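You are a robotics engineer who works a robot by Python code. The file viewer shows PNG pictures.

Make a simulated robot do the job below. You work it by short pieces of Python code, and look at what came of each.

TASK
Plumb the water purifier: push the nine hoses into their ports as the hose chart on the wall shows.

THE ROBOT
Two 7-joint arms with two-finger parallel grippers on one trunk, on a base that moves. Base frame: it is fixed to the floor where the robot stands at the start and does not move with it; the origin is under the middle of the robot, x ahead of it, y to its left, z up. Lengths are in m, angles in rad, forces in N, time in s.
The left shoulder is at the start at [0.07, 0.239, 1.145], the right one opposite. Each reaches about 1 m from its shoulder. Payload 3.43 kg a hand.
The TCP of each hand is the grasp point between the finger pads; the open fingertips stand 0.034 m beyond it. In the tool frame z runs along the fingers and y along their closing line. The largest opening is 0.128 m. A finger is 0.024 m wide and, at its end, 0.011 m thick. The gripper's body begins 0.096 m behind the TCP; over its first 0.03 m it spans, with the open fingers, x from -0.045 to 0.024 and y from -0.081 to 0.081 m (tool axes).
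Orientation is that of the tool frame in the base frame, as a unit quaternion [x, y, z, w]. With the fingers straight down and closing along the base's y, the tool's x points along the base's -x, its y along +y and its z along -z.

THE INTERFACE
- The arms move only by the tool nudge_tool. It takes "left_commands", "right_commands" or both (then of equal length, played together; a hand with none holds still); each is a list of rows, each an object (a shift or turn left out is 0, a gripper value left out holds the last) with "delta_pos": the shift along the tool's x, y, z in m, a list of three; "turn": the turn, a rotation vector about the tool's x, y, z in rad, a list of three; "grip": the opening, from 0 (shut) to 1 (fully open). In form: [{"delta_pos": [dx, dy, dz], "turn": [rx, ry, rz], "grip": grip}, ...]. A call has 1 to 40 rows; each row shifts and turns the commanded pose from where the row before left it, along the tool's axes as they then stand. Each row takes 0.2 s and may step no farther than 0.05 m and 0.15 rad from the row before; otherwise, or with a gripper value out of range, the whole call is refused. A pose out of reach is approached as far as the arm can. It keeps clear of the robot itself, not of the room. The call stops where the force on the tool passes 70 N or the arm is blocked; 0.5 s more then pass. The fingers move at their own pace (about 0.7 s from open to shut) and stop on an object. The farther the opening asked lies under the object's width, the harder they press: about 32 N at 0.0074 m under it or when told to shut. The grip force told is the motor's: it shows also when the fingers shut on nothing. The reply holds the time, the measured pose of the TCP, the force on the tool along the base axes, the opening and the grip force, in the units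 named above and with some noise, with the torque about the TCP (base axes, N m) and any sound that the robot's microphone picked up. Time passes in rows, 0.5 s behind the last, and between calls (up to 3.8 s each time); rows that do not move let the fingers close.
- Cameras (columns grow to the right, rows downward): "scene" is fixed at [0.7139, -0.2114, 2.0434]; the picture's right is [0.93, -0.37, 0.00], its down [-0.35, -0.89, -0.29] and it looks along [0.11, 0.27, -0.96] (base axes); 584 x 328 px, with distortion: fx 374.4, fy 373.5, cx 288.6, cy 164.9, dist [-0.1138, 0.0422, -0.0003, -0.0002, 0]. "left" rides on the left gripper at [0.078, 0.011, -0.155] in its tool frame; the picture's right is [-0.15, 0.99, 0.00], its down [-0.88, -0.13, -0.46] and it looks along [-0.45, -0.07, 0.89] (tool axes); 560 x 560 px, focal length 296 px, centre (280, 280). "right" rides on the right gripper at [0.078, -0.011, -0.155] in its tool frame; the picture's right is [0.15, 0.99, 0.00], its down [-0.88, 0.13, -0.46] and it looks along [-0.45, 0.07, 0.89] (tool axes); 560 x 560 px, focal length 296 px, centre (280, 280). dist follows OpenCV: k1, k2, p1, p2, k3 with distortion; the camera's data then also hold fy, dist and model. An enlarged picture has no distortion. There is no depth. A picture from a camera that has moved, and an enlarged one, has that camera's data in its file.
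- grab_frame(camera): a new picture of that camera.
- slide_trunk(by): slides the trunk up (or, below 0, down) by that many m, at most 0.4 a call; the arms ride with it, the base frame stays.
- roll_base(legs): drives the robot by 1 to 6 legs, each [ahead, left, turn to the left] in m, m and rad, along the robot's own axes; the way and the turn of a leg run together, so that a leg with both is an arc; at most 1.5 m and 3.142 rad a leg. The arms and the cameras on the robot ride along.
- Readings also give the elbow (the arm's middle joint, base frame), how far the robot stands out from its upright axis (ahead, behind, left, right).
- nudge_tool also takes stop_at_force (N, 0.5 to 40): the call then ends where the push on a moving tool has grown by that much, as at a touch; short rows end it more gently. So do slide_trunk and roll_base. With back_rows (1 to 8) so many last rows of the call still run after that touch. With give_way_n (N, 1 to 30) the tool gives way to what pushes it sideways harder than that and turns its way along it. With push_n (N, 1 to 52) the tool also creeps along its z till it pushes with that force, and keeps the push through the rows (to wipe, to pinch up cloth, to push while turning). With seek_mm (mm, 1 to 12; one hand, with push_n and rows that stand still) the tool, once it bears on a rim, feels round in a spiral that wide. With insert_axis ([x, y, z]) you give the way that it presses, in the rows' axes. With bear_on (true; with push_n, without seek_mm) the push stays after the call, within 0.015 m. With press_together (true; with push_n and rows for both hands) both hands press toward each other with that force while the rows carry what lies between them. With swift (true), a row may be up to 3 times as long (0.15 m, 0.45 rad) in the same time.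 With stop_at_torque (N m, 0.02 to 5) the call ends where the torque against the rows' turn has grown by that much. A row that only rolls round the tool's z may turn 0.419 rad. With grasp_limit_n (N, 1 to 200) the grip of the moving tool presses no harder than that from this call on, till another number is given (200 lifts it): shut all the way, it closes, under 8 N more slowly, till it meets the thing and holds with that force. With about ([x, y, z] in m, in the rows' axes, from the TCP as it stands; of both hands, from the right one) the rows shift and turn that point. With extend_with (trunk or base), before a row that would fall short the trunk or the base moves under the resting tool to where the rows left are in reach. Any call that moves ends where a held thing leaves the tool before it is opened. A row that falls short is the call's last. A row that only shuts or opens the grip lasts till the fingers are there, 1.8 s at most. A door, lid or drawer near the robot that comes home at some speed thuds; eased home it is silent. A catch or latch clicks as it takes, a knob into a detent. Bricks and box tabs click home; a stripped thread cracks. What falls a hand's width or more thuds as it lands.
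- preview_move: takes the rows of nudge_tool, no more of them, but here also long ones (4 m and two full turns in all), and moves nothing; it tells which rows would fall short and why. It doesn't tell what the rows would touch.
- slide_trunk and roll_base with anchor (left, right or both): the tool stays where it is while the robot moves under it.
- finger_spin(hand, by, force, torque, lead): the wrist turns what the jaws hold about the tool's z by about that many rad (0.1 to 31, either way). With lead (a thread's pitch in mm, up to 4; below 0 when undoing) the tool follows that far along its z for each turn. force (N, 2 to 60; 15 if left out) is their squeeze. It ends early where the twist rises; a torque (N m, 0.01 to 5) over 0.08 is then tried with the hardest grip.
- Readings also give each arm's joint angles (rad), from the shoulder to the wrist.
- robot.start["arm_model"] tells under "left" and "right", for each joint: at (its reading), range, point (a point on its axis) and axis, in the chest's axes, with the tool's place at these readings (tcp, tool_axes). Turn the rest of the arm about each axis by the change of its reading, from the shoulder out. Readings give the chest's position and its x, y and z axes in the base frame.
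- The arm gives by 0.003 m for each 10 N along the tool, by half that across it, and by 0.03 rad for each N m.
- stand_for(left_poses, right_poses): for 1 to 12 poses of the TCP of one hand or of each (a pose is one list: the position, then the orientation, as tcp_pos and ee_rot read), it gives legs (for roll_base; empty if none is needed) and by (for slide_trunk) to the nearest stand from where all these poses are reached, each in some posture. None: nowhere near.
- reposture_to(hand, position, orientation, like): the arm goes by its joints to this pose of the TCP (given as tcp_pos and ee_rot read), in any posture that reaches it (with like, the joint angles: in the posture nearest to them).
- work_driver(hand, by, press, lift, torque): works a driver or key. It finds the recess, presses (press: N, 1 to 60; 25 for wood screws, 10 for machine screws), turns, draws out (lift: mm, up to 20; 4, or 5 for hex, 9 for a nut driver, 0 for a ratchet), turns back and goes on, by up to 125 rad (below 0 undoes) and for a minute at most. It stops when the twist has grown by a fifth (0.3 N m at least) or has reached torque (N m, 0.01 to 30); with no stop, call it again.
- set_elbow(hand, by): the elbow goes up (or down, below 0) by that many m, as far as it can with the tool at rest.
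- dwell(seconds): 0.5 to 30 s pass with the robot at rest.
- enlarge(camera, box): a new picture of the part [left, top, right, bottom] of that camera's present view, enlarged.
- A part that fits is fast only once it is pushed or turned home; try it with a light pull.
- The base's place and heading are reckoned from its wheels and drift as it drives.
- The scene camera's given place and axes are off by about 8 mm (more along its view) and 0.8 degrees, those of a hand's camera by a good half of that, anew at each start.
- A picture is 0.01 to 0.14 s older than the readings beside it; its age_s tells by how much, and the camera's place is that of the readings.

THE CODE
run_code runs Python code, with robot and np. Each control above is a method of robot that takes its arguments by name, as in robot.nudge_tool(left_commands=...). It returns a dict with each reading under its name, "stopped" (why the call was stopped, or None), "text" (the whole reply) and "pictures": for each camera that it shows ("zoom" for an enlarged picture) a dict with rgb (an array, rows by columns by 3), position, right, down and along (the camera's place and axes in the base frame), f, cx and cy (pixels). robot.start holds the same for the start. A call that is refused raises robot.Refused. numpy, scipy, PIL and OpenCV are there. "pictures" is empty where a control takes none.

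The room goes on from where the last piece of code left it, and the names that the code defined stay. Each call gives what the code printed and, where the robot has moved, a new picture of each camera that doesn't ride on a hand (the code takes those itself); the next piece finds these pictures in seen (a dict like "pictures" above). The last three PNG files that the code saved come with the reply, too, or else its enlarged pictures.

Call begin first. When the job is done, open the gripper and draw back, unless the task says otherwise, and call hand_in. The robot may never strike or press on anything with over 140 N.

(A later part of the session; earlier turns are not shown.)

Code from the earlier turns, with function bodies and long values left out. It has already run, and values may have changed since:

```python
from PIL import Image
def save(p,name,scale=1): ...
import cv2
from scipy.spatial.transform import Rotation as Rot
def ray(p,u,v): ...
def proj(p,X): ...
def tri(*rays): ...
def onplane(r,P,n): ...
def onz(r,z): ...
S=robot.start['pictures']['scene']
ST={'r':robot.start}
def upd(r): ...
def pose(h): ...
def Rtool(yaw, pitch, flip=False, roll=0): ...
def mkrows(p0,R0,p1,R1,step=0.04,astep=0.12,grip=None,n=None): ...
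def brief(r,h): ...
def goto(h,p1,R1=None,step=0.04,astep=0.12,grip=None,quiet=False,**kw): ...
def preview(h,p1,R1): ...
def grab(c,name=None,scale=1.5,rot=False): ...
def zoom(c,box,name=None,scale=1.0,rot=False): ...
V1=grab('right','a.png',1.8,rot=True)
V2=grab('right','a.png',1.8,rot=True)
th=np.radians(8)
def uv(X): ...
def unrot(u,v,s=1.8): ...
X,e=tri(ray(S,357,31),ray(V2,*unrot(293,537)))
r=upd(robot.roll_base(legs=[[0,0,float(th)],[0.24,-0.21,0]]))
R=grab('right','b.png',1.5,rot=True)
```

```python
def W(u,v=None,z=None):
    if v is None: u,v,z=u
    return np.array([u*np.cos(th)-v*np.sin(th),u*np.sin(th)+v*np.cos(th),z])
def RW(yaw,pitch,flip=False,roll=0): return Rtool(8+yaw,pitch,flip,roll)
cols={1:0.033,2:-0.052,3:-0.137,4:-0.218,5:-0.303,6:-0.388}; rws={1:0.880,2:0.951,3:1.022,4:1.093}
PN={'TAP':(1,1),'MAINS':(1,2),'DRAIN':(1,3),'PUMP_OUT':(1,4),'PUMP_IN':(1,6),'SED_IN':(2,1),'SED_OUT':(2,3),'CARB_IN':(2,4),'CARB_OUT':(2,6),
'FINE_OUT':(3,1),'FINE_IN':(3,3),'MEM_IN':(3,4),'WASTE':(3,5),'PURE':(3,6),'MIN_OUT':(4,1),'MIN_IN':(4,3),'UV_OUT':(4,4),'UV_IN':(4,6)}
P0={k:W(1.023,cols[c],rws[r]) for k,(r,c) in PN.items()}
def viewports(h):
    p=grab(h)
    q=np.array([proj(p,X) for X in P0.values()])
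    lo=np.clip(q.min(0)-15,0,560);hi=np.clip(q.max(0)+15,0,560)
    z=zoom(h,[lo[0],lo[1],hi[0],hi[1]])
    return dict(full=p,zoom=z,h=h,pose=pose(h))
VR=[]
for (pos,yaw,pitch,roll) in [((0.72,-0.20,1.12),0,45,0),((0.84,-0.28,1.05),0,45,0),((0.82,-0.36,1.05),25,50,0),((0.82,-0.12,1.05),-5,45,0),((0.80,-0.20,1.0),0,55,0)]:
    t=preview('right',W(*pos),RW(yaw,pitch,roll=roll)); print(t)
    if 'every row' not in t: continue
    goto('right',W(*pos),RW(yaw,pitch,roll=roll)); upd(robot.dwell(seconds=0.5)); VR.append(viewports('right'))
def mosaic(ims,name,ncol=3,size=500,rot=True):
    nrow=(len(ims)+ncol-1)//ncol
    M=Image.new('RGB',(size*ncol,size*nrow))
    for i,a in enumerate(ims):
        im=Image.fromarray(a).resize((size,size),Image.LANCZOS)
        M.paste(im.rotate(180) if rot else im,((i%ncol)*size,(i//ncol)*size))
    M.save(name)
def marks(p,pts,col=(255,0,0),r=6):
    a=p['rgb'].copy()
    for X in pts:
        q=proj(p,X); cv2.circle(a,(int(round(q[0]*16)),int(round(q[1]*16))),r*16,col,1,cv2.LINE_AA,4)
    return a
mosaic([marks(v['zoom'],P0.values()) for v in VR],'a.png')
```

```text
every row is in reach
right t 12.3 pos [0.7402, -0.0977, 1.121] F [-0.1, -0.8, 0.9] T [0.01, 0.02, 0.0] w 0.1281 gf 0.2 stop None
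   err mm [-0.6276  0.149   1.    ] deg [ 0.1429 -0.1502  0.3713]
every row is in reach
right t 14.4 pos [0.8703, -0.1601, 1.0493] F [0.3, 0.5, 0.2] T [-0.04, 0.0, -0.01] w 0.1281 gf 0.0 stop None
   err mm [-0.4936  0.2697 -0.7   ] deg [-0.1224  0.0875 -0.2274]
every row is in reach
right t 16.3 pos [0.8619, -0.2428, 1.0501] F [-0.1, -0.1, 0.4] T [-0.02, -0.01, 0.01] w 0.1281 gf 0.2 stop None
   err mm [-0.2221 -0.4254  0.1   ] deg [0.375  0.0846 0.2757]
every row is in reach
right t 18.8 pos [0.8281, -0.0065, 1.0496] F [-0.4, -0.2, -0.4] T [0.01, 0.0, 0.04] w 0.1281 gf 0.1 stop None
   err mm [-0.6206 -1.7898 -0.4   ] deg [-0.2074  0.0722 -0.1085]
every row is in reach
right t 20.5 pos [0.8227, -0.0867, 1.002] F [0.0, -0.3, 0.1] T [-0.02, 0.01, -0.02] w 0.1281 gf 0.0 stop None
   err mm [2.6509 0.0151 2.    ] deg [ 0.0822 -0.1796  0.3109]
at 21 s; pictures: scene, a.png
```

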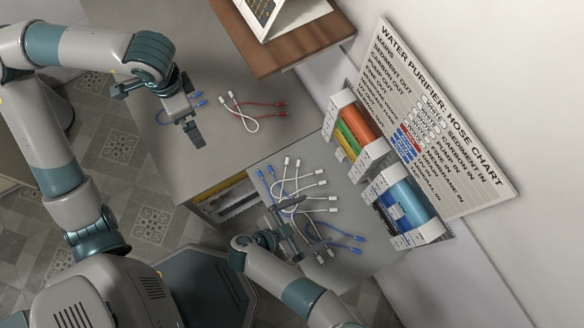

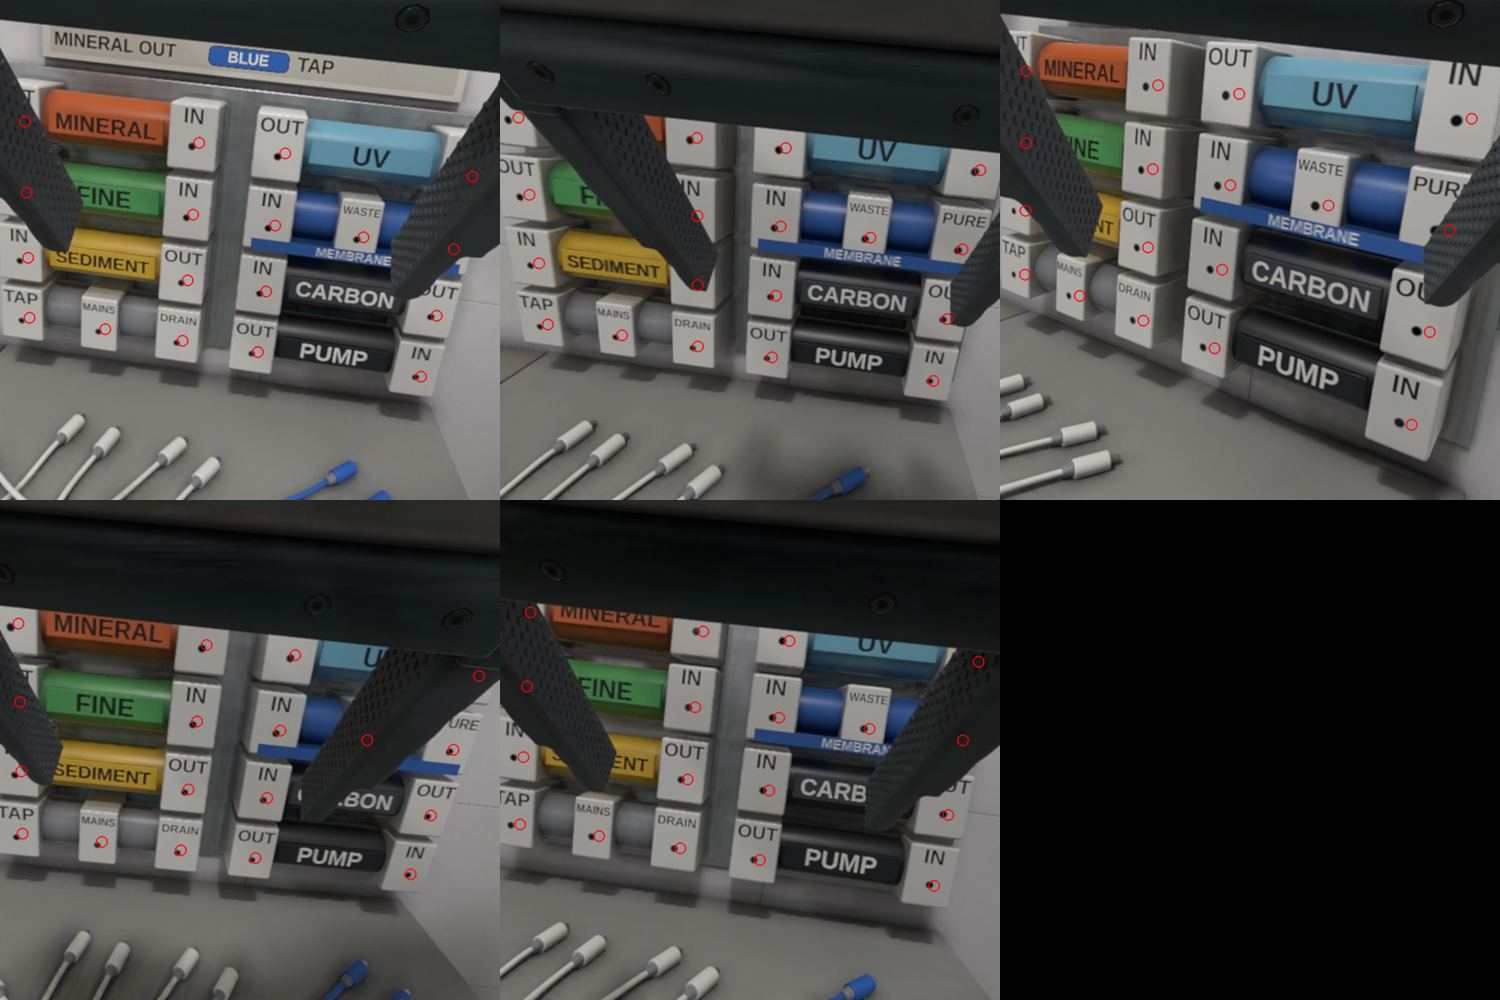

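```python
from scipy import ndimage as ndi
from scipy.optimize import least_squares
def finddot(p,X,win=0.012,rad=0.0033):
    q=proj(p,X); d=(X-p['position'])@p['along']
    if d<0.05: return None
    s=p['f']/d; w=int(win*s+rad*s*2.2); H,Wd=p['rgb'].shape[:2]
    x0,y0=int(round(q[0])),int(round(q[1]))
    if x0<3 or y0<3 or x0>Wd-3 or y0>H-3: return None
    xa,xb,ya,yb=max(0,x0-w),min(Wd,x0+w+1),max(0,y0-w),min(H,y0+w+1)
    g=p['rgb'][ya:yb,xa:xb].astype(float).mean(2)
    bg=np.percentile(g,80)
    if bg<70: return None
    lab,n=ndi.label(g<0.55*bg); best=None
    for i in range(1,n+1):
        m=lab==i; ys,xs=np.nonzero(m)
        if xs.min()==0 or ys.min()==0 or xs.max()==g.shape[1]-1 or ys.max()==g.shape[0]-1: continue
        A=m.sum()/(np.pi*(rad*s)**2)
        if A<0.4 or A>2.0: continue
        ev=np.linalg.eigvalsh(np.cov(xs,ys))
        if ev[0]<0.35*ev[1]: continue
        if m.sum()/(4*np.pi*np.sqrt(ev[0]*ev[1]))<0.85: continue
        md=ndi.binary_dilation(m,iterations=2); ring=ndi.binary_dilation(md,iterations=2)&~md
        b=np.median(g[ring])
        if g[ring].min()<0.7*b: continue
        wt=np.clip(b-g,0,None)*md
        yy,xx=np.mgrid[:g.shape[0],:g.shape[1]]
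        c=np.array([(wt*xx).sum(),(wt*yy).sum()])/wt.sum()+[xa,ya]
        dd=np.linalg.norm(c-q)
        if dd<win*s and (best is None or dd<best[0]): best=(dd,c)
    return None if best is None else best[1]
def tryview(h,pos,Rr,store):
    t=preview(h,W(*pos),Rr)
    if 'every row' not in t: print(pos,t); return
    goto(h,W(*pos),Rr,quiet=True); upd(robot.dwell(seconds=0.6)); store.append(viewports(h))
rz=lambda a:Rot.from_euler('z',a,degrees=True)
tryview('right',(0.80,-0.22,1.08),RW(0,50)*rz(45),VR)
tryview('right',(0.80,-0.22,1.10),RW(0,50)*rz(80),VR)
tryview('right',(0.80,-0.22,1.08),RW(0,50)*rz(-40),VR)
tryview('right',(0.84,-0.25,1.15),RW(0,25),VR)
tryview('right',(0.80,-0.25,1.10),RW(0,72),VR)
tryview('right',(0.82,-0.10,1.10),RW(-25,45),VR)
tryview('right',(0.82,-0.42,1.12),RW(35,45),VR)
for v in VR:
    v['dots']={k:finddot(v['zoom'],X+W(0,0.005,-0.002)) for k,X in P0.items()}; v['dots']={k:q for k,q in v['dots'].items() if q is not None}
    print(len(v['dots']),v['zoom']['f'],v['zoom']['cx'],v['zoom']['cy'])
print(ST['r']['text'])
```

```text
14 566.7 298.2 313.4
16 426.9 188.6 260.6
13 590.9 269.0 308.9
15 438.1 359.1 268.2
14 457.5 293.1 261.5
17 434.7 149.5 381.2
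12 454.9 130.4 429.6
16 475.8 373.1 343.4
7 444.0 230.6 277.0
17 437.0 188.6 412.6
14 478.5 243.7 329.2
9 728.3 261.6 361.1
time: 41.7
left_tcp_pos: [0.6211, 0.2071, 1.2771]
left_ee_rot: [-0.071, 0.998, 0.0, -0.001]
left_wrist_force: [-1.5, 0.2, -0.4]
left_mean force: [-0.07, -0.24, -0.5]
left_torque: [0.01, -0.01, -0.03]
left_width: 0.1279
left_grip_force: 0.0
left_joint angles: [-0.164, 2.346, 0.723, 1.892, -0.695, 1.679, -2.409]
left_elbow: [0.33, 0.3741, 1.4523]
right_tcp_pos: [0.8707, -0.3035, 1.1214]
right_ee_rot: [-0.337, 0.859, 0.139, 0.36]
right_wrist_force: [0.3, -0.3, 0.4]
right_mean force: [-0.08, -0.06, 0.36]
right_torque: [0.02, -0.01, 0.02]
right_width: 0.1281
right_grip_force: 0.1
right_joint angles: [2.093, 1.08, -1.766, 2.222, -1.667, 0.969, -2.492]
right_elbow: [0.6165, -0.7299, 1.2561]
trunk travel left (down, up): [-0.625, 0.315]
robot x, y, heading: [0.263, -0.1706, 0.14]
stands out: [0.655, 0.299, 0.618, 0.676]
chest position: [0.2641, -0.1701, 1.1445]
chest axes: [[0.99, 0.1413, -0.0028], [-0.1413, 0.99, 0.0001], [0.0028, 0.0003, 1.0]]
at 42 s; pictures: scene, 075_zoom.png, 080_zoom.png, 085_zoom.png
```

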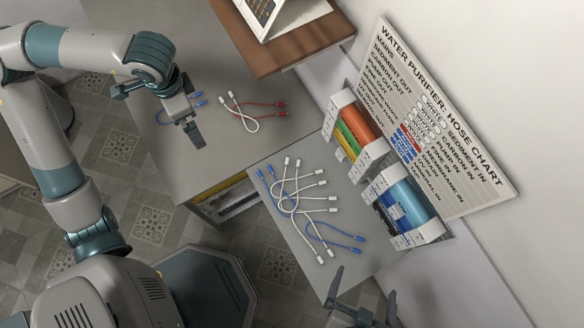

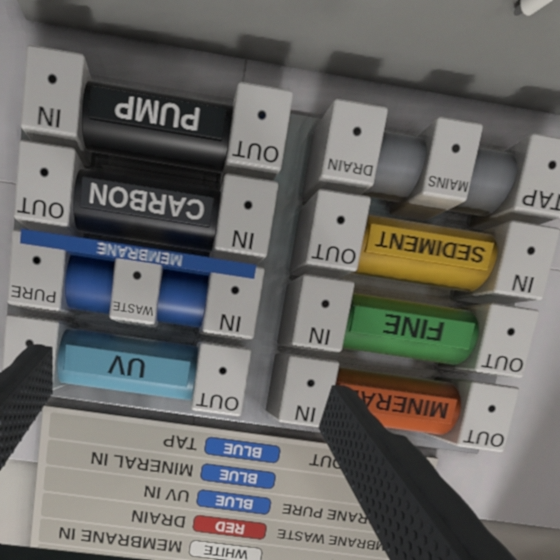

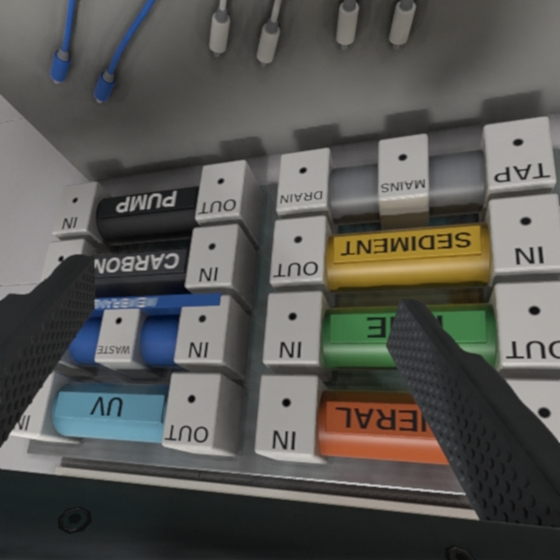

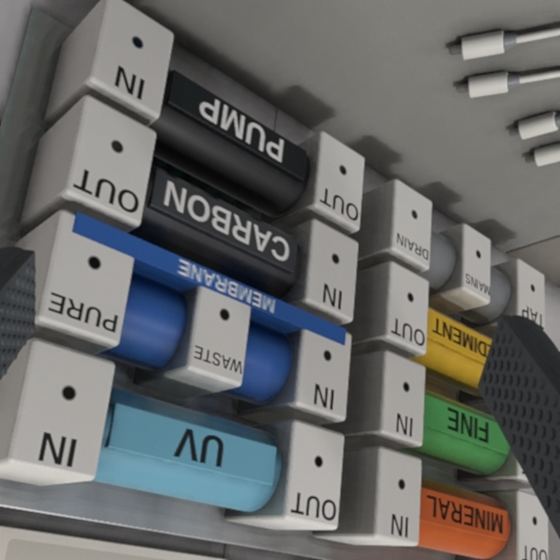

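```python
PARK={'right':((0.68,-0.55,1.12),RW(10,40)),'left':((0.62,0.17,1.12),RW(-10,35))}
goto('right',W(*PARK['right'][0]),PARK['right'][1])
VL=[]
tryview('left',(0.72,-0.10,1.12),RW(0,45),VL)
print(ST['r']['left_joint angles'],uv(ST['r']['left_elbow']))
tryview('left',(0.82,-0.05,1.05),RW(-20,45),VL)
tryview('left',(0.82,-0.15,1.03),RW(0,52),VL)
tryview('left',(0.80,-0.15,1.08),RW(0,50)*rz(-45),VL)
tryview('left',(0.80,-0.15,1.10),RW(0,50)*rz(-80),VL)
tryview('left',(0.80,-0.15,1.08),RW(0,50)*rz(35),VL)
tryview('left',(0.84,-0.15,1.15),RW(0,25),VL)
tryview('left',(0.80,-0.12,1.10),RW(0,72),VL)
tryview('left',(0.82,-0.27,1.10),RW(20,45),VL)
tryview('left',(0.78,0.0,1.10),RW(-35,45),VL)
for v in VL:
    v['dots']={k:finddot(v['zoom'],X+W(0,0.005,-0.002)) for k,X in P0.items()}; v['dots']={k:q for k,q in v['dots'].items() if q is not None}
    print(len(v['dots']))
print(ST['r']['text'])
mosaic([marks(v['zoom'],P0.values()) for v in VL[:6]],'a.png',size=350)
```

```text
right t 44.0 pos [0.7577, -0.4422, 1.1231] F [0.4, -0.4, 0.9] T [-0.03, 0.0, -0.03] w 0.1281 gf 0.1 stop None
   err mm [7.7725 7.8097 3.1   ] deg [-0.0158  0.6258  1.6327]
(0.72, -0.1, 1.12) left hand would fall short: row 4 (row 4: joint 2, 4 at its end (1 is at the shoulder); short by 0.016 m and 0.052 rad; another posture of the arm reaches the last pose; with extend_with the robot looks for a place from which the rows are in reach)
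[-0.164, 2.347, 0.723, 1.888, -0.693, 1.681, -2.41] [0.3784 0.3264 1.4537]
(0.82, -0.15, 1.03) left hand would fall short: row 2 (row 2: joint 1, 2 at its end (1 is at the shoulder); short by 0.045 m and 0.157 rad; another posture of the arm reaches the last pose; with extend_with the robot looks for a place from which the rows are in reach)
(0.8, -0.15, 1.08) left hand would fall short: row 4, 5, 6 (row 4: joint 1, 2 at its end (1 is at the shoulder); short by 0.005 m and 0.035 rad; another posture of the arm reaches the last pose; with extend_with the robot looks for a place from which the rows are in reach)
(0.8, -0.15, 1.1) left hand would fall short: row 6, 7, 8, 9 (row 6: joint 1, 2 at its end (1 is at the shoulder); short by 0.003 m and 0.052 rad; another posture of the arm reaches the last pose; with extend_with the robot looks for a place from which the rows are in reach)
(0.8, -0.15, 1.08) left hand would fall short: row 2, 3 (row 2: joint 1, 2 at its end (1 is at the shoulder); short by 0.006 m and 0.017 rad; another posture of the arm reaches the last pose; with extend_with the robot looks for a place from which the rows are in reach)
(0.84, -0.15, 1.15) left hand would fall short: row 2, 3 (row 2: joint 1, 2 at its end (1 is at the shoulder); short by 0.009 m and 0.035 rad; another posture of the arm reaches the last pose; with extend_with the robot looks for a place from which the rows are in reach)
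(0.8, -0.12, 1.1) left hand would fall short: row 3 (row 3: joint 1, 2, 4 at its end (1 is at the shoulder); short by 0.029 m and 0.192 rad; another posture of the arm reaches the last pose; with extend_with the robot looks for a place from which the rows are in reach)
(0.82, -0.27, 1.1) left hand would fall short: row 2, 3, 4 (row 2: joint 1, 2 at its end (1 is at the shoulder); short by 0.047 m and 0.14 rad; another posture of the arm reaches the last pose; with extend_with the robot looks for a place from which the rows are in reach)
12
11
time: 48.9
left_tcp_pos: [0.7722, 0.1087, 1.0987]
left_ee_rot: [0.217, 0.898, -0.089, 0.371]
left_wrist_force: [-0.3, 0.4, 0.2]
left_mean force: [0.04, 0.17, -0.02]
left_torque: [0.02, -0.01, 0.01]
left_width: 0.1279
left_grip_force: 0.0
left_joint angles: [-0.503, 2.229, 0.644, 2.356, -1.752, 0.562, -2.264]
left_elbow: [0.4067, 0.4242, 1.3776]
right_tcp_pos: [0.7581, -0.4423, 1.1216]
right_ee_rot: [-0.159, 0.928, 0.058, 0.333]
right_wrist_force: [-0.4, 0.3, 1.2]
right_mean force: [-0.2, -0.03, 0.4]
right_torque: [0.0, 0.0, 0.03]
right_width: 0.1281
right_grip_force: 0.1
right_joint angles: [2.299, 1.398, -1.709, 2.513, -1.585, 1.396, -2.185]
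right_elbow: [0.5031, -0.8018, 1.2112]
trunk travel left (down, up): [-0.625, 0.315]
robot x, y, heading: [0.2631, -0.1706, 0.14]
stands out: [0.615, 0.299, 0.649, 0.727]
chest position: [0.2635, -0.1707, 1.1437]
chest axes: [[0.9899, 0.1415, -0.0025], [-0.1415, 0.9899, 0.0004], [0.0025, -0.0001, 1.0]]
at 49 s; pictures: scene, a.png
```

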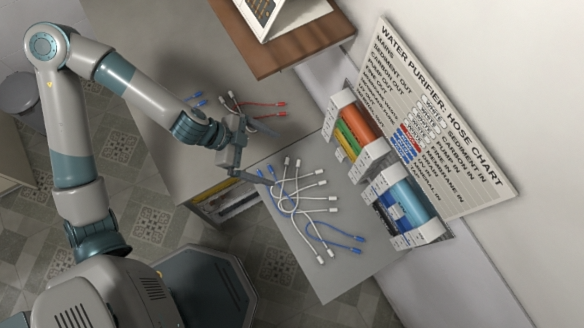

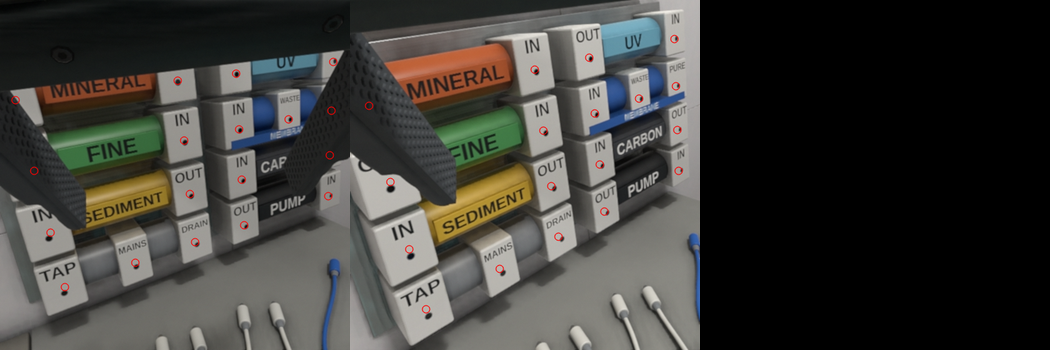

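```python
AM=robot.start['arm_model']
def rodr(a,t):
    K=np.array([[0,-a[2],a[1]],[a[2],0,-a[0]],[-a[1],a[0],0]]);return np.eye(3)+np.sin(t)*K+(1-np.cos(t))*K@K
AX={h:np.array(AM[h]['axis'])/np.linalg.norm(AM[h]['axis'],axis=1)[:,None] for h in AM}
PT={h:np.array(AM[h]['point']) for h in AM}
RG={h:np.array(AM[h]['range']) for h in AM}
def chest(dz=0,du=0,dv=0):
    r=ST['r']; return np.array(r['chest position'])+W(du,dv,dz),np.array(r['chest axes']).T
def fk(h,q,ch):
    c,Rc=ch; Rm=Rc.copy(); t=c.copy(); pts=[];axs=[]
    for i in range(7):
        pts.append(Rm@PT[h][i]+t);axs.append(Rm@AX[h][i])
        Ri=rodr(AX[h][i],q[i]-AM[h]['at'][i]); t=t+Rm@(PT[h][i]-Ri@PT[h][i]); Rm=Rm@Ri
    return Rm@np.array(AM[h]['tcp'])+t,Rm@np.array(AM[h]['tool_axes']).T,np.array(pts),np.array(axs)
for h in ['left','right']:
    p,Rm,pts,_=fk(h,ST['r'][h+'_joint angles'],chest()); print(p,pose(h)[0],np.degrees((Rot.from_matrix(Rm)*pose(h)[1].inv()).as_rotvec()),pts[3],ST['r'][h+'_elbow'])
print(chest()[1])
```

```text
[0.7685 0.1068 1.1014] [0.7722 0.1087 1.0987] [ 0.0466 -0.2375 -0.0159] [0.4043 0.42   1.3756] [0.4067, 0.4242, 1.3776]
[ 0.7543 -0.4436  1.1227] [ 0.7581 -0.4423  1.1216] [ 0.0768 -0.1789  0.0421] [ 0.5032 -0.8002  1.2101] [0.5031, -0.8018, 1.2112]
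[[ 0.9899 -0.1415  0.0025]
 [ 0.1415  0.9899 -0.0001]
 [-0.0025  0.0004  1.    ]]
at 49 s; pictures: none, as the robot has not moved
```

```python
def ik(h,p,Rr,q0,ch,it=60,center=0.3):
    q=np.array(q0,float); Rt=Rr.as_matrix(); lo,hi=RG[h].T
    for k in range(it):
        pp,Rm,pts,axs=fk(h,q,ch)
        e=np.r_[p-pp,0.3*Rot.from_matrix(Rt@Rm.T).as_rotvec()]
        J=np.vstack([np.cross(axs,pp-pts).T,0.3*axs.T])
        Ji=J.T@np.linalg.inv(J@J.T+1e-4*np.eye(6))
        g=np.exp(-(q-lo)/0.25)-np.exp(-(hi-q)/0.25)
        dq=Ji@e+(center if k<it-8 else 0)*(np.eye(7)-Ji@J)@g
        dq*=min(1,0.3/np.abs(dq).max()); q=np.clip(q+dq,lo,hi)
    pp,Rm,pts,axs=fk(h,q,ch); err=np.linalg.norm(p-pp)+0.3*np.linalg.norm(Rot.from_matrix(Rt@Rm.T).as_rotvec())
    m=np.minimum(q-lo,hi-q)
    return q,err,m,pts
qR=np.array([2.005,0.534,-1.599,1.915,-1.906,1.384,-1.841])
rng=np.random.default_rng(0)
for h,pos in [('left',(0.96,-0.05,0.95)),('right',(0.96,-0.3,0.95))]:
    sols=[]
    for i in range(25):
        q,err,m,pts=ik(h,W(*pos),RW(0,45),rng.uniform(*RG[h].T),chest(),it=100)
        if err<0.002 and not any(np.abs(q-s).max()<0.3 for s in sols):
            sols.append(q);print(h,q.round(2),m.min().round(2),uv(pts[3]))
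```

```text
left [ 1.64  0.63 -1.74  1.92 -2.35  1.27 -1.68] 0.51 [0.667  0.2603 1.1632]
left [ 1.6   0.64 -1.69  1.92  0.78 -1.29  1.44] 0.59 [0.6666 0.2616 1.1527]
left [ 1.29  0.61 -1.26  1.92  0.66 -1.51  1.2 ] 0.5 [0.6595 0.2536 1.0509]
right [ 1.54  0.5  -1.61  1.87  0.75 -1.4   1.46] 0.6 [ 0.6954 -0.6233  1.1319]
right [ 1.2   0.44 -1.14  1.87  0.56 -1.64  1.16] 0.37 [ 0.6824 -0.6019  1.0124]
right [ 1.69  0.49 -1.81  1.87 -2.33  1.29 -1.56] 0.53 [ 0.6963 -0.6171  1.1836]
at 49 s; pictures: none, as the robot has not moved
```

```python
qA=np.array([1.64,0.63,-1.74,1.92,-2.35,1.27,-1.68]);qB=np.array([1.6,0.64,-1.69,1.92,0.78,-1.29,1.44])
tests=[((0.98,v,z),0) for v in (0.033,-0.137,-0.218,-0.388) for z in (0.9,1.11)]+[((0.8,-0.18,0.85),y) for y in(-90,-45,0,45,90)]+[((0.8,0.0,0.85),90),((0.8,-0.3,0.85),-90),((0.7,0.38,0.85),0),((0.83,0.33,0.85),70),((0.93,0.2,0.85),-25),((0.8,-0.18,1.1),0),((0.75,-0.45,1.05),0),((0.75,0.1,1.05),0)]
print(' '*14,' '.join('%4d'%i for i in range(len(tests))))
for h in ['left','right']:
  for fam,q0 in [('A',qA),('B',qB)]:
    for dz in (0,0.12,0.24):
        out=[]
        for pos,y in tests:
            q,err,m,pts=ik(h,W(*pos),RW(y,42),q0,chest(dz),it=40)
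            out.append('%.2f'%m.min() if err<0.003 else '  X ')
        print('%5s'%h,fam,'%5.2f '%dz,' '.join(out))
```

```text
0    1    2    3    4    5    6    7    8    9   10   11   12   13   14   15   16   17   18   19   20
 left A  0.00  0.52 0.74 0.54 0.69 0.57 0.63 0.23 0.22   X  0.32 0.33 0.36 0.26 0.31   X  0.39 0.39 0.15 0.34 0.08   X 
 left A  0.12  0.31 0.67 0.35 0.70 0.40 0.63 0.19 0.24   X  0.22 0.18 0.33 0.25 0.32 0.06   X  0.42 0.40 0.27 0.05   X 
 left A  0.24  0.12 0.47 0.20 0.49 0.26 0.53 0.09 0.22 0.03 0.11 0.03 0.37 0.21 0.35 0.06 0.28 0.34 0.55 0.32 0.05 0.07
 left B  0.00  0.68 0.70 0.70 0.65 0.64 0.63 0.24 0.23 0.65 0.32 0.33 0.30 0.02 0.00 0.74 0.39 0.36 0.78 0.34 0.08   X 
 left B  0.12  0.79 0.67 0.78 0.67 0.62 0.64 0.21 0.24 0.09 0.48 0.42 0.23 0.02 0.03 0.10 0.55 0.47 0.77 0.27 0.06   X 
 left B  0.24  0.91 0.70 0.73 0.72 0.56 0.64 0.12 0.24 0.19 0.73 0.59 0.23 0.15 0.17 0.15 0.80 0.62 0.51 0.32 0.08 0.08
right A  0.00  0.08 0.06 0.49 0.50 0.56 0.67 0.51 0.71 0.15 0.26 0.42 0.37   X    X  0.29   X    X    X  0.43   X    X 
right A  0.12  0.03 0.08 0.43 0.50 0.38 0.69 0.30 0.68 0.14 0.27 0.25 0.19 0.02 0.07 0.29   X    X    X  0.37   X    X 
right A  0.24    X  0.07 0.31 0.49 0.24 0.51 0.12 0.46 0.07 0.26 0.09 0.06 0.05 0.03 0.31   X    X    X  0.41 0.05   X 
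right B  0.00  0.08 0.06 0.51 0.50 0.67 0.63 0.69 0.68 0.05 0.28 0.42 0.37 0.68 0.56 0.00   X    X    X  0.43   X    X 
right B  0.12  0.04 0.09 0.49 0.51 0.67 0.65 0.80 0.68 0.07 0.23 0.40 0.52 0.08 0.12   X    X    X    X  0.37   X    X 
right B  0.24    X  0.08 0.43 0.51 0.62 0.68 0.91 0.71 0.09 0.23 0.55 0.77 0.16 0.16 0.15   X    X    X  0.41 0.05   X
at 49 s; pictures: none, as the robot has not moved
```

```python
def solveBA(Vs,verbose=True):
    # unknown: grid origin(3), yaw, tilt(2), col/row pitch, per-hand mount (6)
    hs=sorted(set(v['h'] for v in Vs))
    def ports(x):
        Rg=Rot.from_rotvec(x[3:6]); cv={1:0,2:-x[6]/2,3:-x[6],4:-x[6]-x[7],5:-1.5*x[6]-x[7],6:-2*x[6]-x[7]}
        return {k:W(x[:3]+Rg.apply([0,cv[c],(r-1)*x[8]])) for k,(r,c) in PN.items()}
    def res(x):
        Pp=ports(x); out=[]
        for v in Vs:
            m=x[9+6*hs.index(v['h']):15+6*hs.index(v['h'])]; p=fixcam(v['zoom'],m)
            for k,q in v['dots'].items():
                d=(Pp[k]-p['position'])@p['along']; out+=list((proj(p,Pp[k])-q)*d/p['f']*1000)
        for i in range(len(hs)): out+=list(x[9+6*i:12+6*i]/0.004*0.5)+list(x[12+6*i:15+6*i]/0.008*0.5)
        return np.array(out)
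    x0=np.r_[1.023,0.038,0.878,0,0,0,0.17,0.08,0.071,np.zeros(6*len(hs))]
    s=least_squares(res,x0,loss='soft_l1',f_scale=0.5,x_scale=0.001)
    if verbose:
        print('grid',s.x[:9]); 
        for i,h in enumerate(hs): print(h,s.x[9+6*i:15+6*i]*1000)
        r_=res(s.x);i=0
        for v in Vs:
            n=2*len(v['dots']);e=r_[i:i+n].reshape(-1,2);i+=n;print(v['h'],len(e),'mean',e.mean(0).round(2),'sd',e.std(0).round(2))
    return ports(s.x),{h:s.x[9+6*i:15+6*i] for i,h in enumerate(hs)},s.x
def fixcam(p,m):
    B=np.array([p['right'],p['down'],p['along']]).T; B=Rot.from_matrix(B).as_matrix()
    B2=B@Rot.from_rotvec(m[3:]).as_matrix(); q=dict(p)
    q['position']=np.array(p['position'])+B@m[:3]; q['right'],q['down'],q['along']=B2.T
    q['cx']=p['cx']-0.5;q['cy']=p['cy']-0.5
    return q
PP,MOUNT,xg=solveBA(VR)
q0=np.array(ST['r']['left_joint angles'])
for qq in (qA,qB):
    q1,err,m,pts=ik('left',W(0.78,0.0,1.15),RW(-30,42),qq,chest()); print(q1.round(2),err)
    for t in np.linspace(0,1,7):
        p,Rm,pts,_=fk('left',q0+(q1-q0)*t,chest()); print('  tcp',uv(p).round(2),'elb',uv(pts[3]).round(2),'wr',uv(pts[5]).round(2))
```

```text
grid [ 1.0124  0.036   0.8766 -0.0072 -0.0016  0.0038  0.1707  0.0804  0.0703]
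right [ 0.7661 -4.3082 -6.5327 -1.4043 -6.4507 -3.7391]
right 14 mean [0.18 0.34] sd [0.1  0.11]
right 16 mean [0.58 0.17] sd [0.22 0.08]
right 13 mean [-0.05  0.43] sd [0.14 0.36]
right 15 mean [0.72 0.38] sd [0.31 0.23]
right 14 mean [-0.46 -0.08] sd [0.32 0.16]
right 17 mean [-0.14 -0.09] sd [0.14 0.07]
right 12 mean [-0.14  0.2 ] sd [0.13 0.18]
right 16 mean [-0.15 -1.11] sd [0.15 0.41]
right 7 mean [ 0.45 -2.64] sd [0.11 0.2 ]
right 17 mean [-0.08 -0.04] sd [0.2  0.16]
right 14 mean [-0.08 -1.35] sd [0.12 0.17]
right 9 mean [-0.62  1.63] sd [0.1  0.44]
[ 2.    1.04 -1.49  2.28 -1.62  1.23 -2.33] 6.684375795453531e-16
  tcp [ 0.78 -0.    1.1 ] elb [0.46 0.36 1.38] wr [0.64 0.09 1.27]
  tcp [0.77 0.13 1.14] elb [0.35 0.41 1.34] wr [0.6  0.19 1.29]
  tcp [0.75 0.2  1.13] elb [0.3  0.45 1.26] wr [0.57 0.25 1.28]
  tcp [0.76 0.19 1.11] elb [0.31 0.46 1.18] wr [0.58 0.26 1.25]
  tcp [0.77 0.13 1.11] elb [0.38 0.45 1.13] wr [0.61 0.23 1.25]
  tcp [0.78 0.05 1.12] elb [0.47 0.43 1.16] wr [0.64 0.16 1.28]
  tcp [ 0.78 -0.    1.15] elb [0.52 0.39 1.25] wr [0.64 0.08 1.33]
[ 1.97  1.04 -1.46  2.28  1.51 -1.25  0.81] 7.504807141101331e-16
  tcp [ 0.78 -0.    1.1 ] elb [0.46 0.36 1.38] wr [0.64 0.09 1.27]
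  tcp [0.75 0.04 1.19] elb [0.35 0.41 1.34] wr [0.6  0.19 1.29]
  tcp [0.75 0.1  1.29] elb [0.3  0.45 1.26] wr [0.57 0.25 1.28]
  tcp [0.78 0.18 1.33] elb [0.31 0.46 1.18] wr [0.58 0.26 1.25]
  tcp [0.84 0.17 1.28] elb [0.38 0.45 1.13] wr [0.61 0.23 1.25]
  tcp [0.85 0.08 1.21] elb [0.47 0.43 1.16] wr [0.64 0.16 1.28]
  tcp [ 0.78 -0.    1.15] elb [0.53 0.39 1.24] wr [0.64 0.08 1.33]
at 49 s; pictures: none, as the robot has not moved
```

```python
r=upd(robot.roll_base(legs=[[-0.06,0,0]]))
print(r['robot x, y, heading'])
q1,err,m,pts=ik('left',W(0.70,0.0,1.12),RW(-30,42),qB,chest()); print(q1,err)
r=upd(robot.reposture_to(hand='left',position=list(W(0.70,0.0,1.12)),orientation=list(RW(-30,42).as_quat()),like=list(q1)))
print(r['text'])
```

```text
[0.2033, -0.1767, 0.14]
[ 1.93    1.0776 -1.4691  2.3823  1.4487 -1.2299  0.8758] 5.910679442515654e-16
time: 58.6
left_tcp_pos: [0.6936, 0.097, 1.1189]
left_ee_rot: [0.176, 0.917, -0.069, 0.351]
left_wrist_force: [-0.1, -0.3, -0.1]
left_torque: [0.0, 0.02, 0.0]
left_width: 0.1279
left_grip_force: 0.0
left_joint angles: [1.888, 1.07, -1.403, 2.386, 1.456, -1.265, 0.881]
left_elbow: [0.4069, 0.4556, 1.221]
right_tcp_pos: [0.7006, -0.45, 1.1216]
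right_ee_rot: [-0.159, 0.927, 0.057, 0.334]
right_wrist_force: [0.0, 0.4, 0.0]
right_torque: [-0.03, -0.01, -0.02]
right_width: 0.1281
right_grip_force: 0.1
right_joint angles: [2.318, 1.396, -1.726, 2.51, -1.581, 1.395, -2.187]
right_elbow: [0.4482, -0.8102, 1.2109]
trunk travel left (down, up): [-0.625, 0.315]
robot x, y, heading: [0.2033, -0.1767, 0.14]
stands out: [0.589, 0.299, 0.671, 0.727]
chest position: [0.2056, -0.178, 1.1431]
chest axes: [[0.99, 0.1409, -0.0025], [-0.1409, 0.99, 0.0003], [0.0026, 0.0001, 1.0]]
at 59 s; pictures: scene
```

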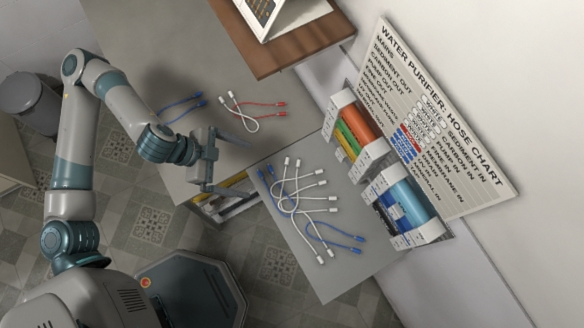

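```python
VL=[]
tryview('left',(0.74,-0.10,1.12),RW(0,45),VL)
tryview('left',(0.82,-0.05,1.05),RW(-20,45),VL)
tryview('left',(0.82,-0.15,1.03),RW(0,52),VL)
tryview('left',(0.80,-0.15,1.08),RW(0,50)*rz(-45),VL)
tryview('left',(0.80,-0.15,1.10),RW(0,50)*rz(-80),VL)
tryview('left',(0.80,-0.15,1.08),RW(0,50)*rz(35),VL)
tryview('left',(0.84,-0.15,1.15),RW(0,25),VL)
tryview('left',(0.80,-0.12,1.10),RW(0,72),VL)
tryview('left',(0.82,-0.22,1.10),RW(20,45),VL)
tryview('left',(0.90,-0.10,1.0),RW(0,42),VL)
tryview('left',(0.78,0.0,1.10),RW(-35,45),VL)
goto('left',W(0.68,0.12,1.12),RW(-20,35))
VR2=[]
tryview('right',(0.76,-0.25,1.12),RW(0,45),VR2)
tryview('right',(0.88,-0.28,1.02),RW(0,42),VR2)
tryview('right',(0.82,-0.36,1.05),RW(25,50),VR2)
tryview('right',(0.82,-0.15,1.05),RW(-5,45),VR2)
for v in VL+VR2:
    v['dots']={k:finddot(v['zoom'],X+W(0,0.005,-0.002)) for k,X in P0.items()}; v['dots']={k:q for k,q in v['dots'].items() if q is not None}
PP,MOUNT,xg=solveBA([v for v in VL+VR2 if len(v['dots'])>2])
mosaic([marks(v['zoom'],P0.values()) for v in VL[:6]],'a.png',size=300)
```

```text
left t 87.9 pos [0.6546, 0.2133, 1.1187] F [0.6, 0.6, -0.3] T [-0.02, -0.01, -0.02] w 0.1279 gf 0.1 stop None
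   err mm [-2.0815 -0.1699 -1.3   ] deg [-0.1303 -0.3614 -0.3113]
(0.76, -0.25, 1.12) right hand would fall short: row 1 (row 1: joint 4 at its end (1 is at the shoulder); short by 0.07 m and 0.052 rad; another posture of the arm reaches the last pose; with extend_with the robot looks for a place from which the rows are in reach)
grid [ 1.0133  0.0354  0.876  -0.0045  0.0025  0.0111  0.1701  0.0801  0.0701]
left [-2.0572 -1.7121  1.6062  5.2998  5.1516  4.1339]
right [-2.8314 -0.9448 -1.7438  9.1749  0.7987 -2.2814]
left 15 mean [-0.06 -0.13] sd [0.24 0.07]
left 12 mean [-0.16  0.1 ] sd [0.17 0.13]
left 13 mean [-0.22 -0.3 ] sd [0.12 0.07]
left 15 mean [-0.24 -0.46] sd [0.13 0.19]
left 10 mean [0.4  0.57] sd [0.14 0.16]
left 16 mean [ 0.15 -0.58] sd [0.31 0.11]
left 5 mean [ 0.19 -0.61] sd [0.1 0.1]
left 18 mean [0.16 0.33] sd [0.23 0.26]
left 15 mean [-0.26  0.51] sd [0.11 0.09]
left 10 mean [-0.04  0.03] sd [0.17 0.04]
left 12 mean [0.42 0.35] sd [0.06 0.04]
right 10 mean [0.17 0.31] sd [0.2  0.16]
right 14 mean [ 0.25 -0.51] sd [0.24 0.52]
right 13 mean [-0.46  0.12] sd [0.21 0.26]
at 96 s; pictures: scene, a.png
```

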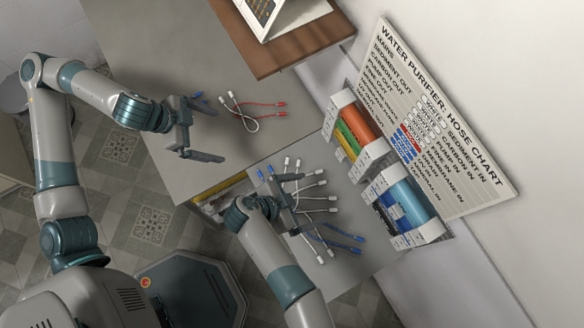

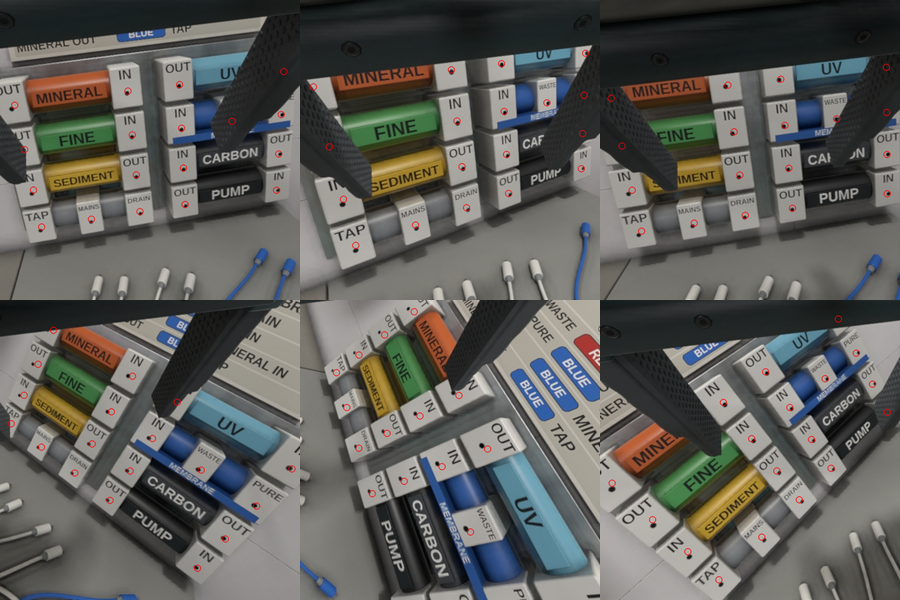

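```python
goto('right',W(0.80,-0.28,1.12),RW(50,55))
goto('left',W(0.85,-0.05,1.12),RW(-40,42),grip=0.13)
p=grab('right','a.png',1.5,rot=True)
pl,Rl=pose('left'); q=proj(p,pl); print(q)
zoom('right',[q[0]-60,q[1]-60,q[0]+60,q[1]+60],'b.png',1.5,rot=True)
grab('left','c.png',1.5,rot=True);
```

```text
right t 98.7 pos [0.8298, -0.1655, 1.1198] F [-0.4, -0.3, 1.1] T [0.01, 0.03, 0.0] w 0.1281 gf 0.1 stop None
   err mm [-1.3829  0.4366 -0.2   ] deg [-0.1466 -0.0302  0.3315]
left t 100.7 pos [0.8498, 0.068, 1.121] F [-0.2, 0.2, 0.1] T [-0.02, 0.01, 0.01] w 0.0167 gf 0.0 stop None
   err mm [ 1.1135 -0.7837  1.    ] deg [0.1515 0.0356 0.2188]
[347.3332 313.4704]
at 101 s; pictures: scene, a.png, b.png, c.png
```

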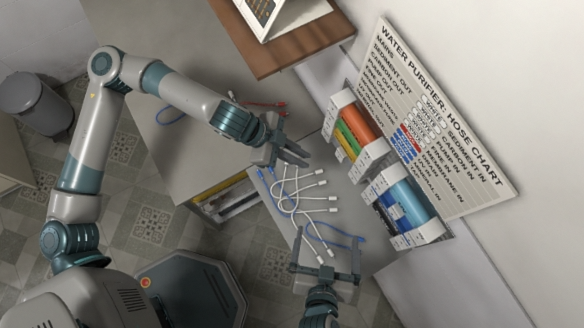

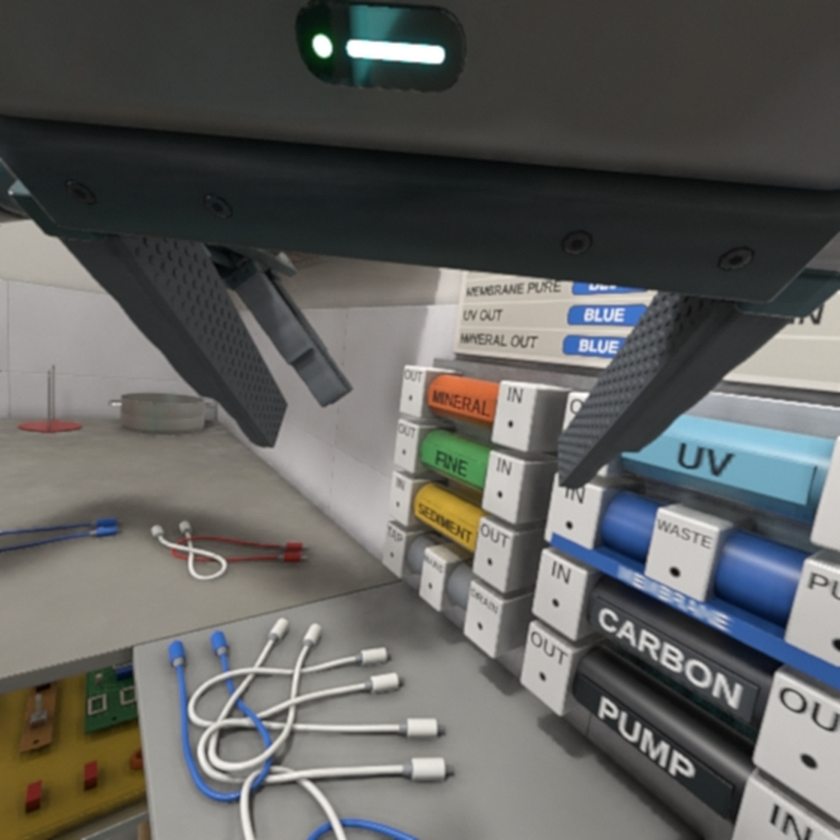

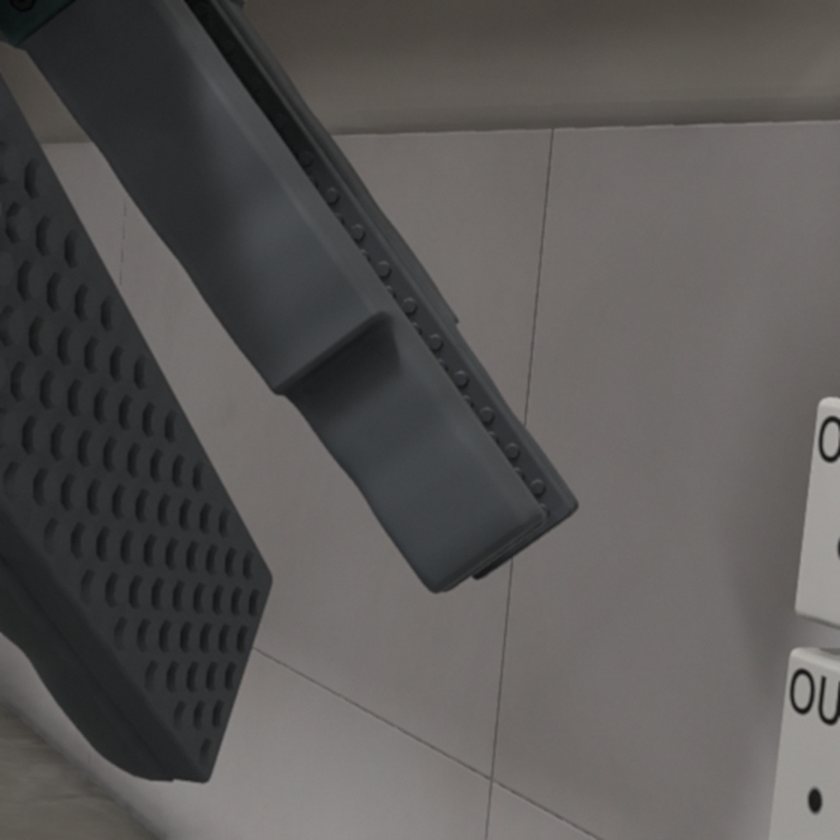

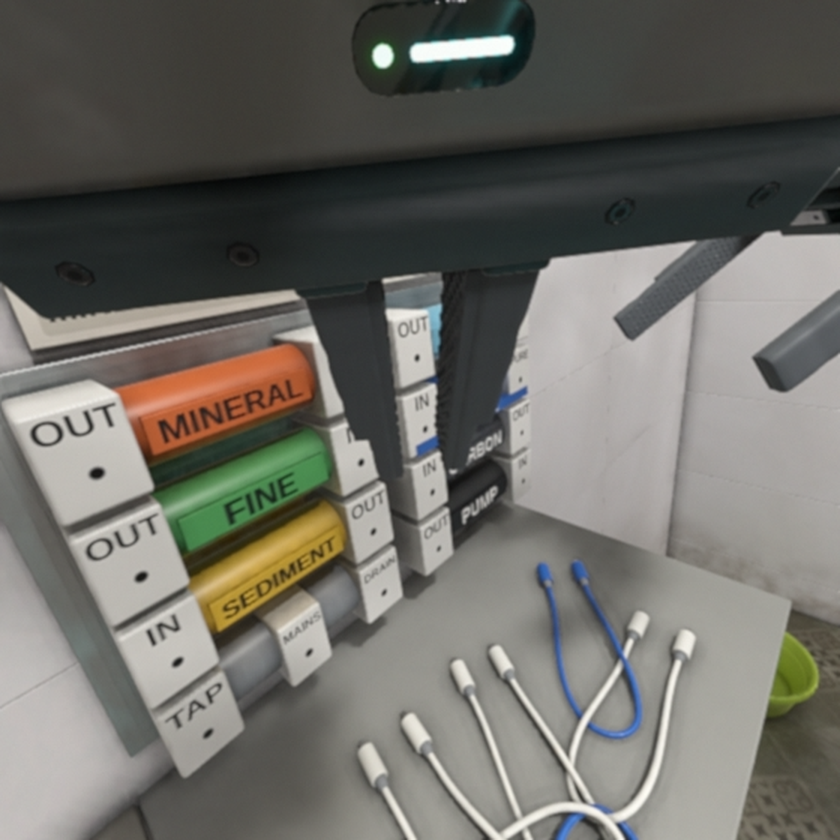

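```python
goto('left',W(0.72,0.28,1.10),RW(-5,10),grip=1.0)
goto('right',W(0.82,-0.15,1.02),RW(0,5),grip=1.0)
upd(robot.dwell(seconds=0.5))
T1=grab('right','a.png',1.8,rot=True)
T2=grab('left','b.png',1.8,rot=True)
```

```text
left t 103.9 pos [0.676, 0.3766, 1.0998] F [0.4, 0.4, -0.9] T [-0.03, 0.0, 0.03] w 0.1277 gf 0.0 stop None
   err mm [ 1.9755 -0.8797 -0.2   ] deg [-0.24    0.0096 -0.2602]
right t 106.7 pos [0.8313, -0.0347, 1.0208] F [-0.4, 0.2, 0.6] T [-0.05, 0.01, 0.01] w 0.1281 gf 0.1 stop None
   err mm [-1.5958 -0.2817  0.8   ] deg [-0.1198  0.0524 -0.0869]
at 107 s; pictures: scene, a.png, b.png
```

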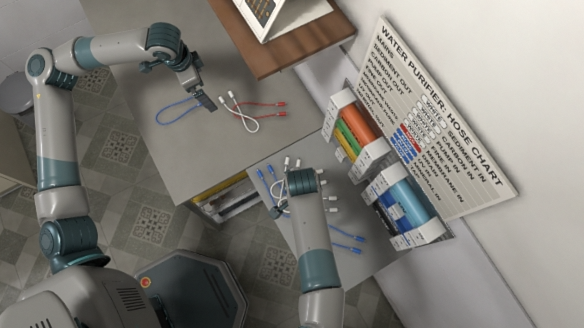

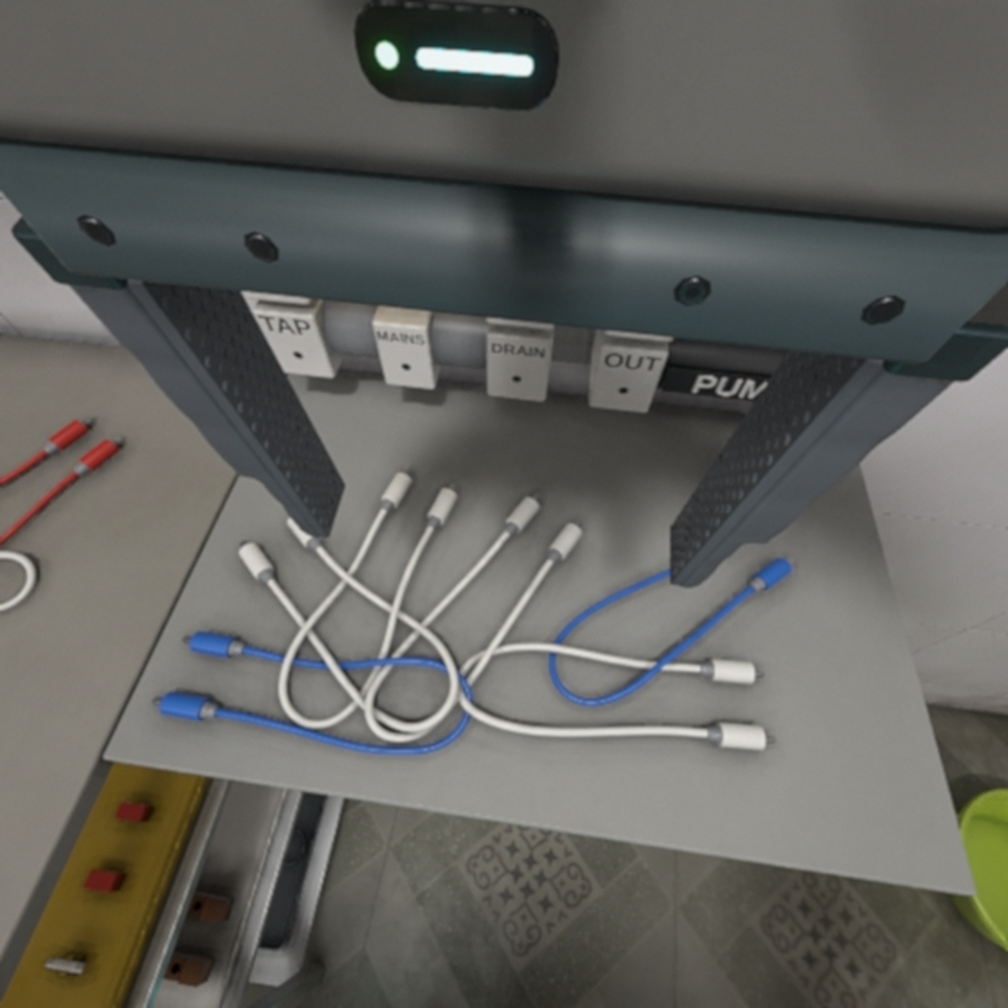

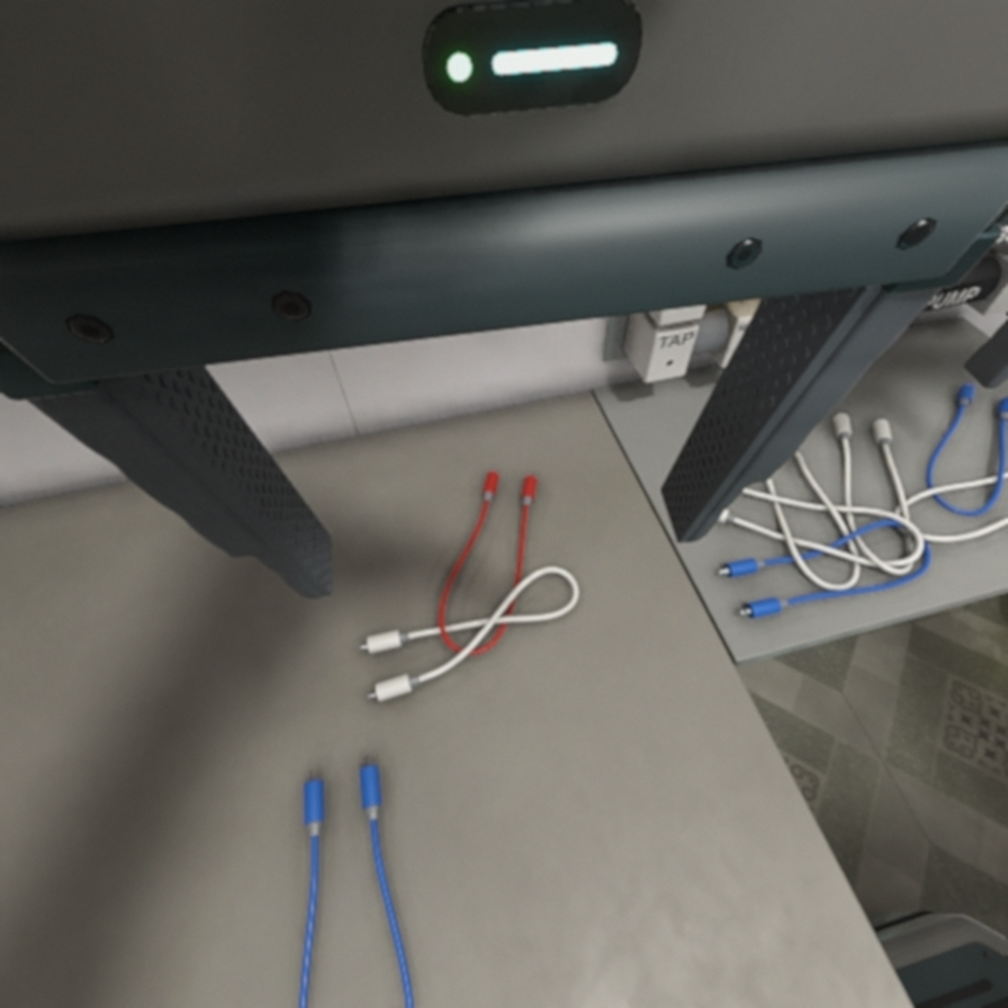

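```python
Za=zoom('right',[275,120,425,270],'a.png',2,rot=True)
Zb=zoom('left',[10,205,160,330],'b.png',2,rot=True)
Zc=zoom('left',[225,160,370,305],'c.png',1.6,rot=True)
```

```text
at 107 s; pictures: a.png, b.png, c.png
```

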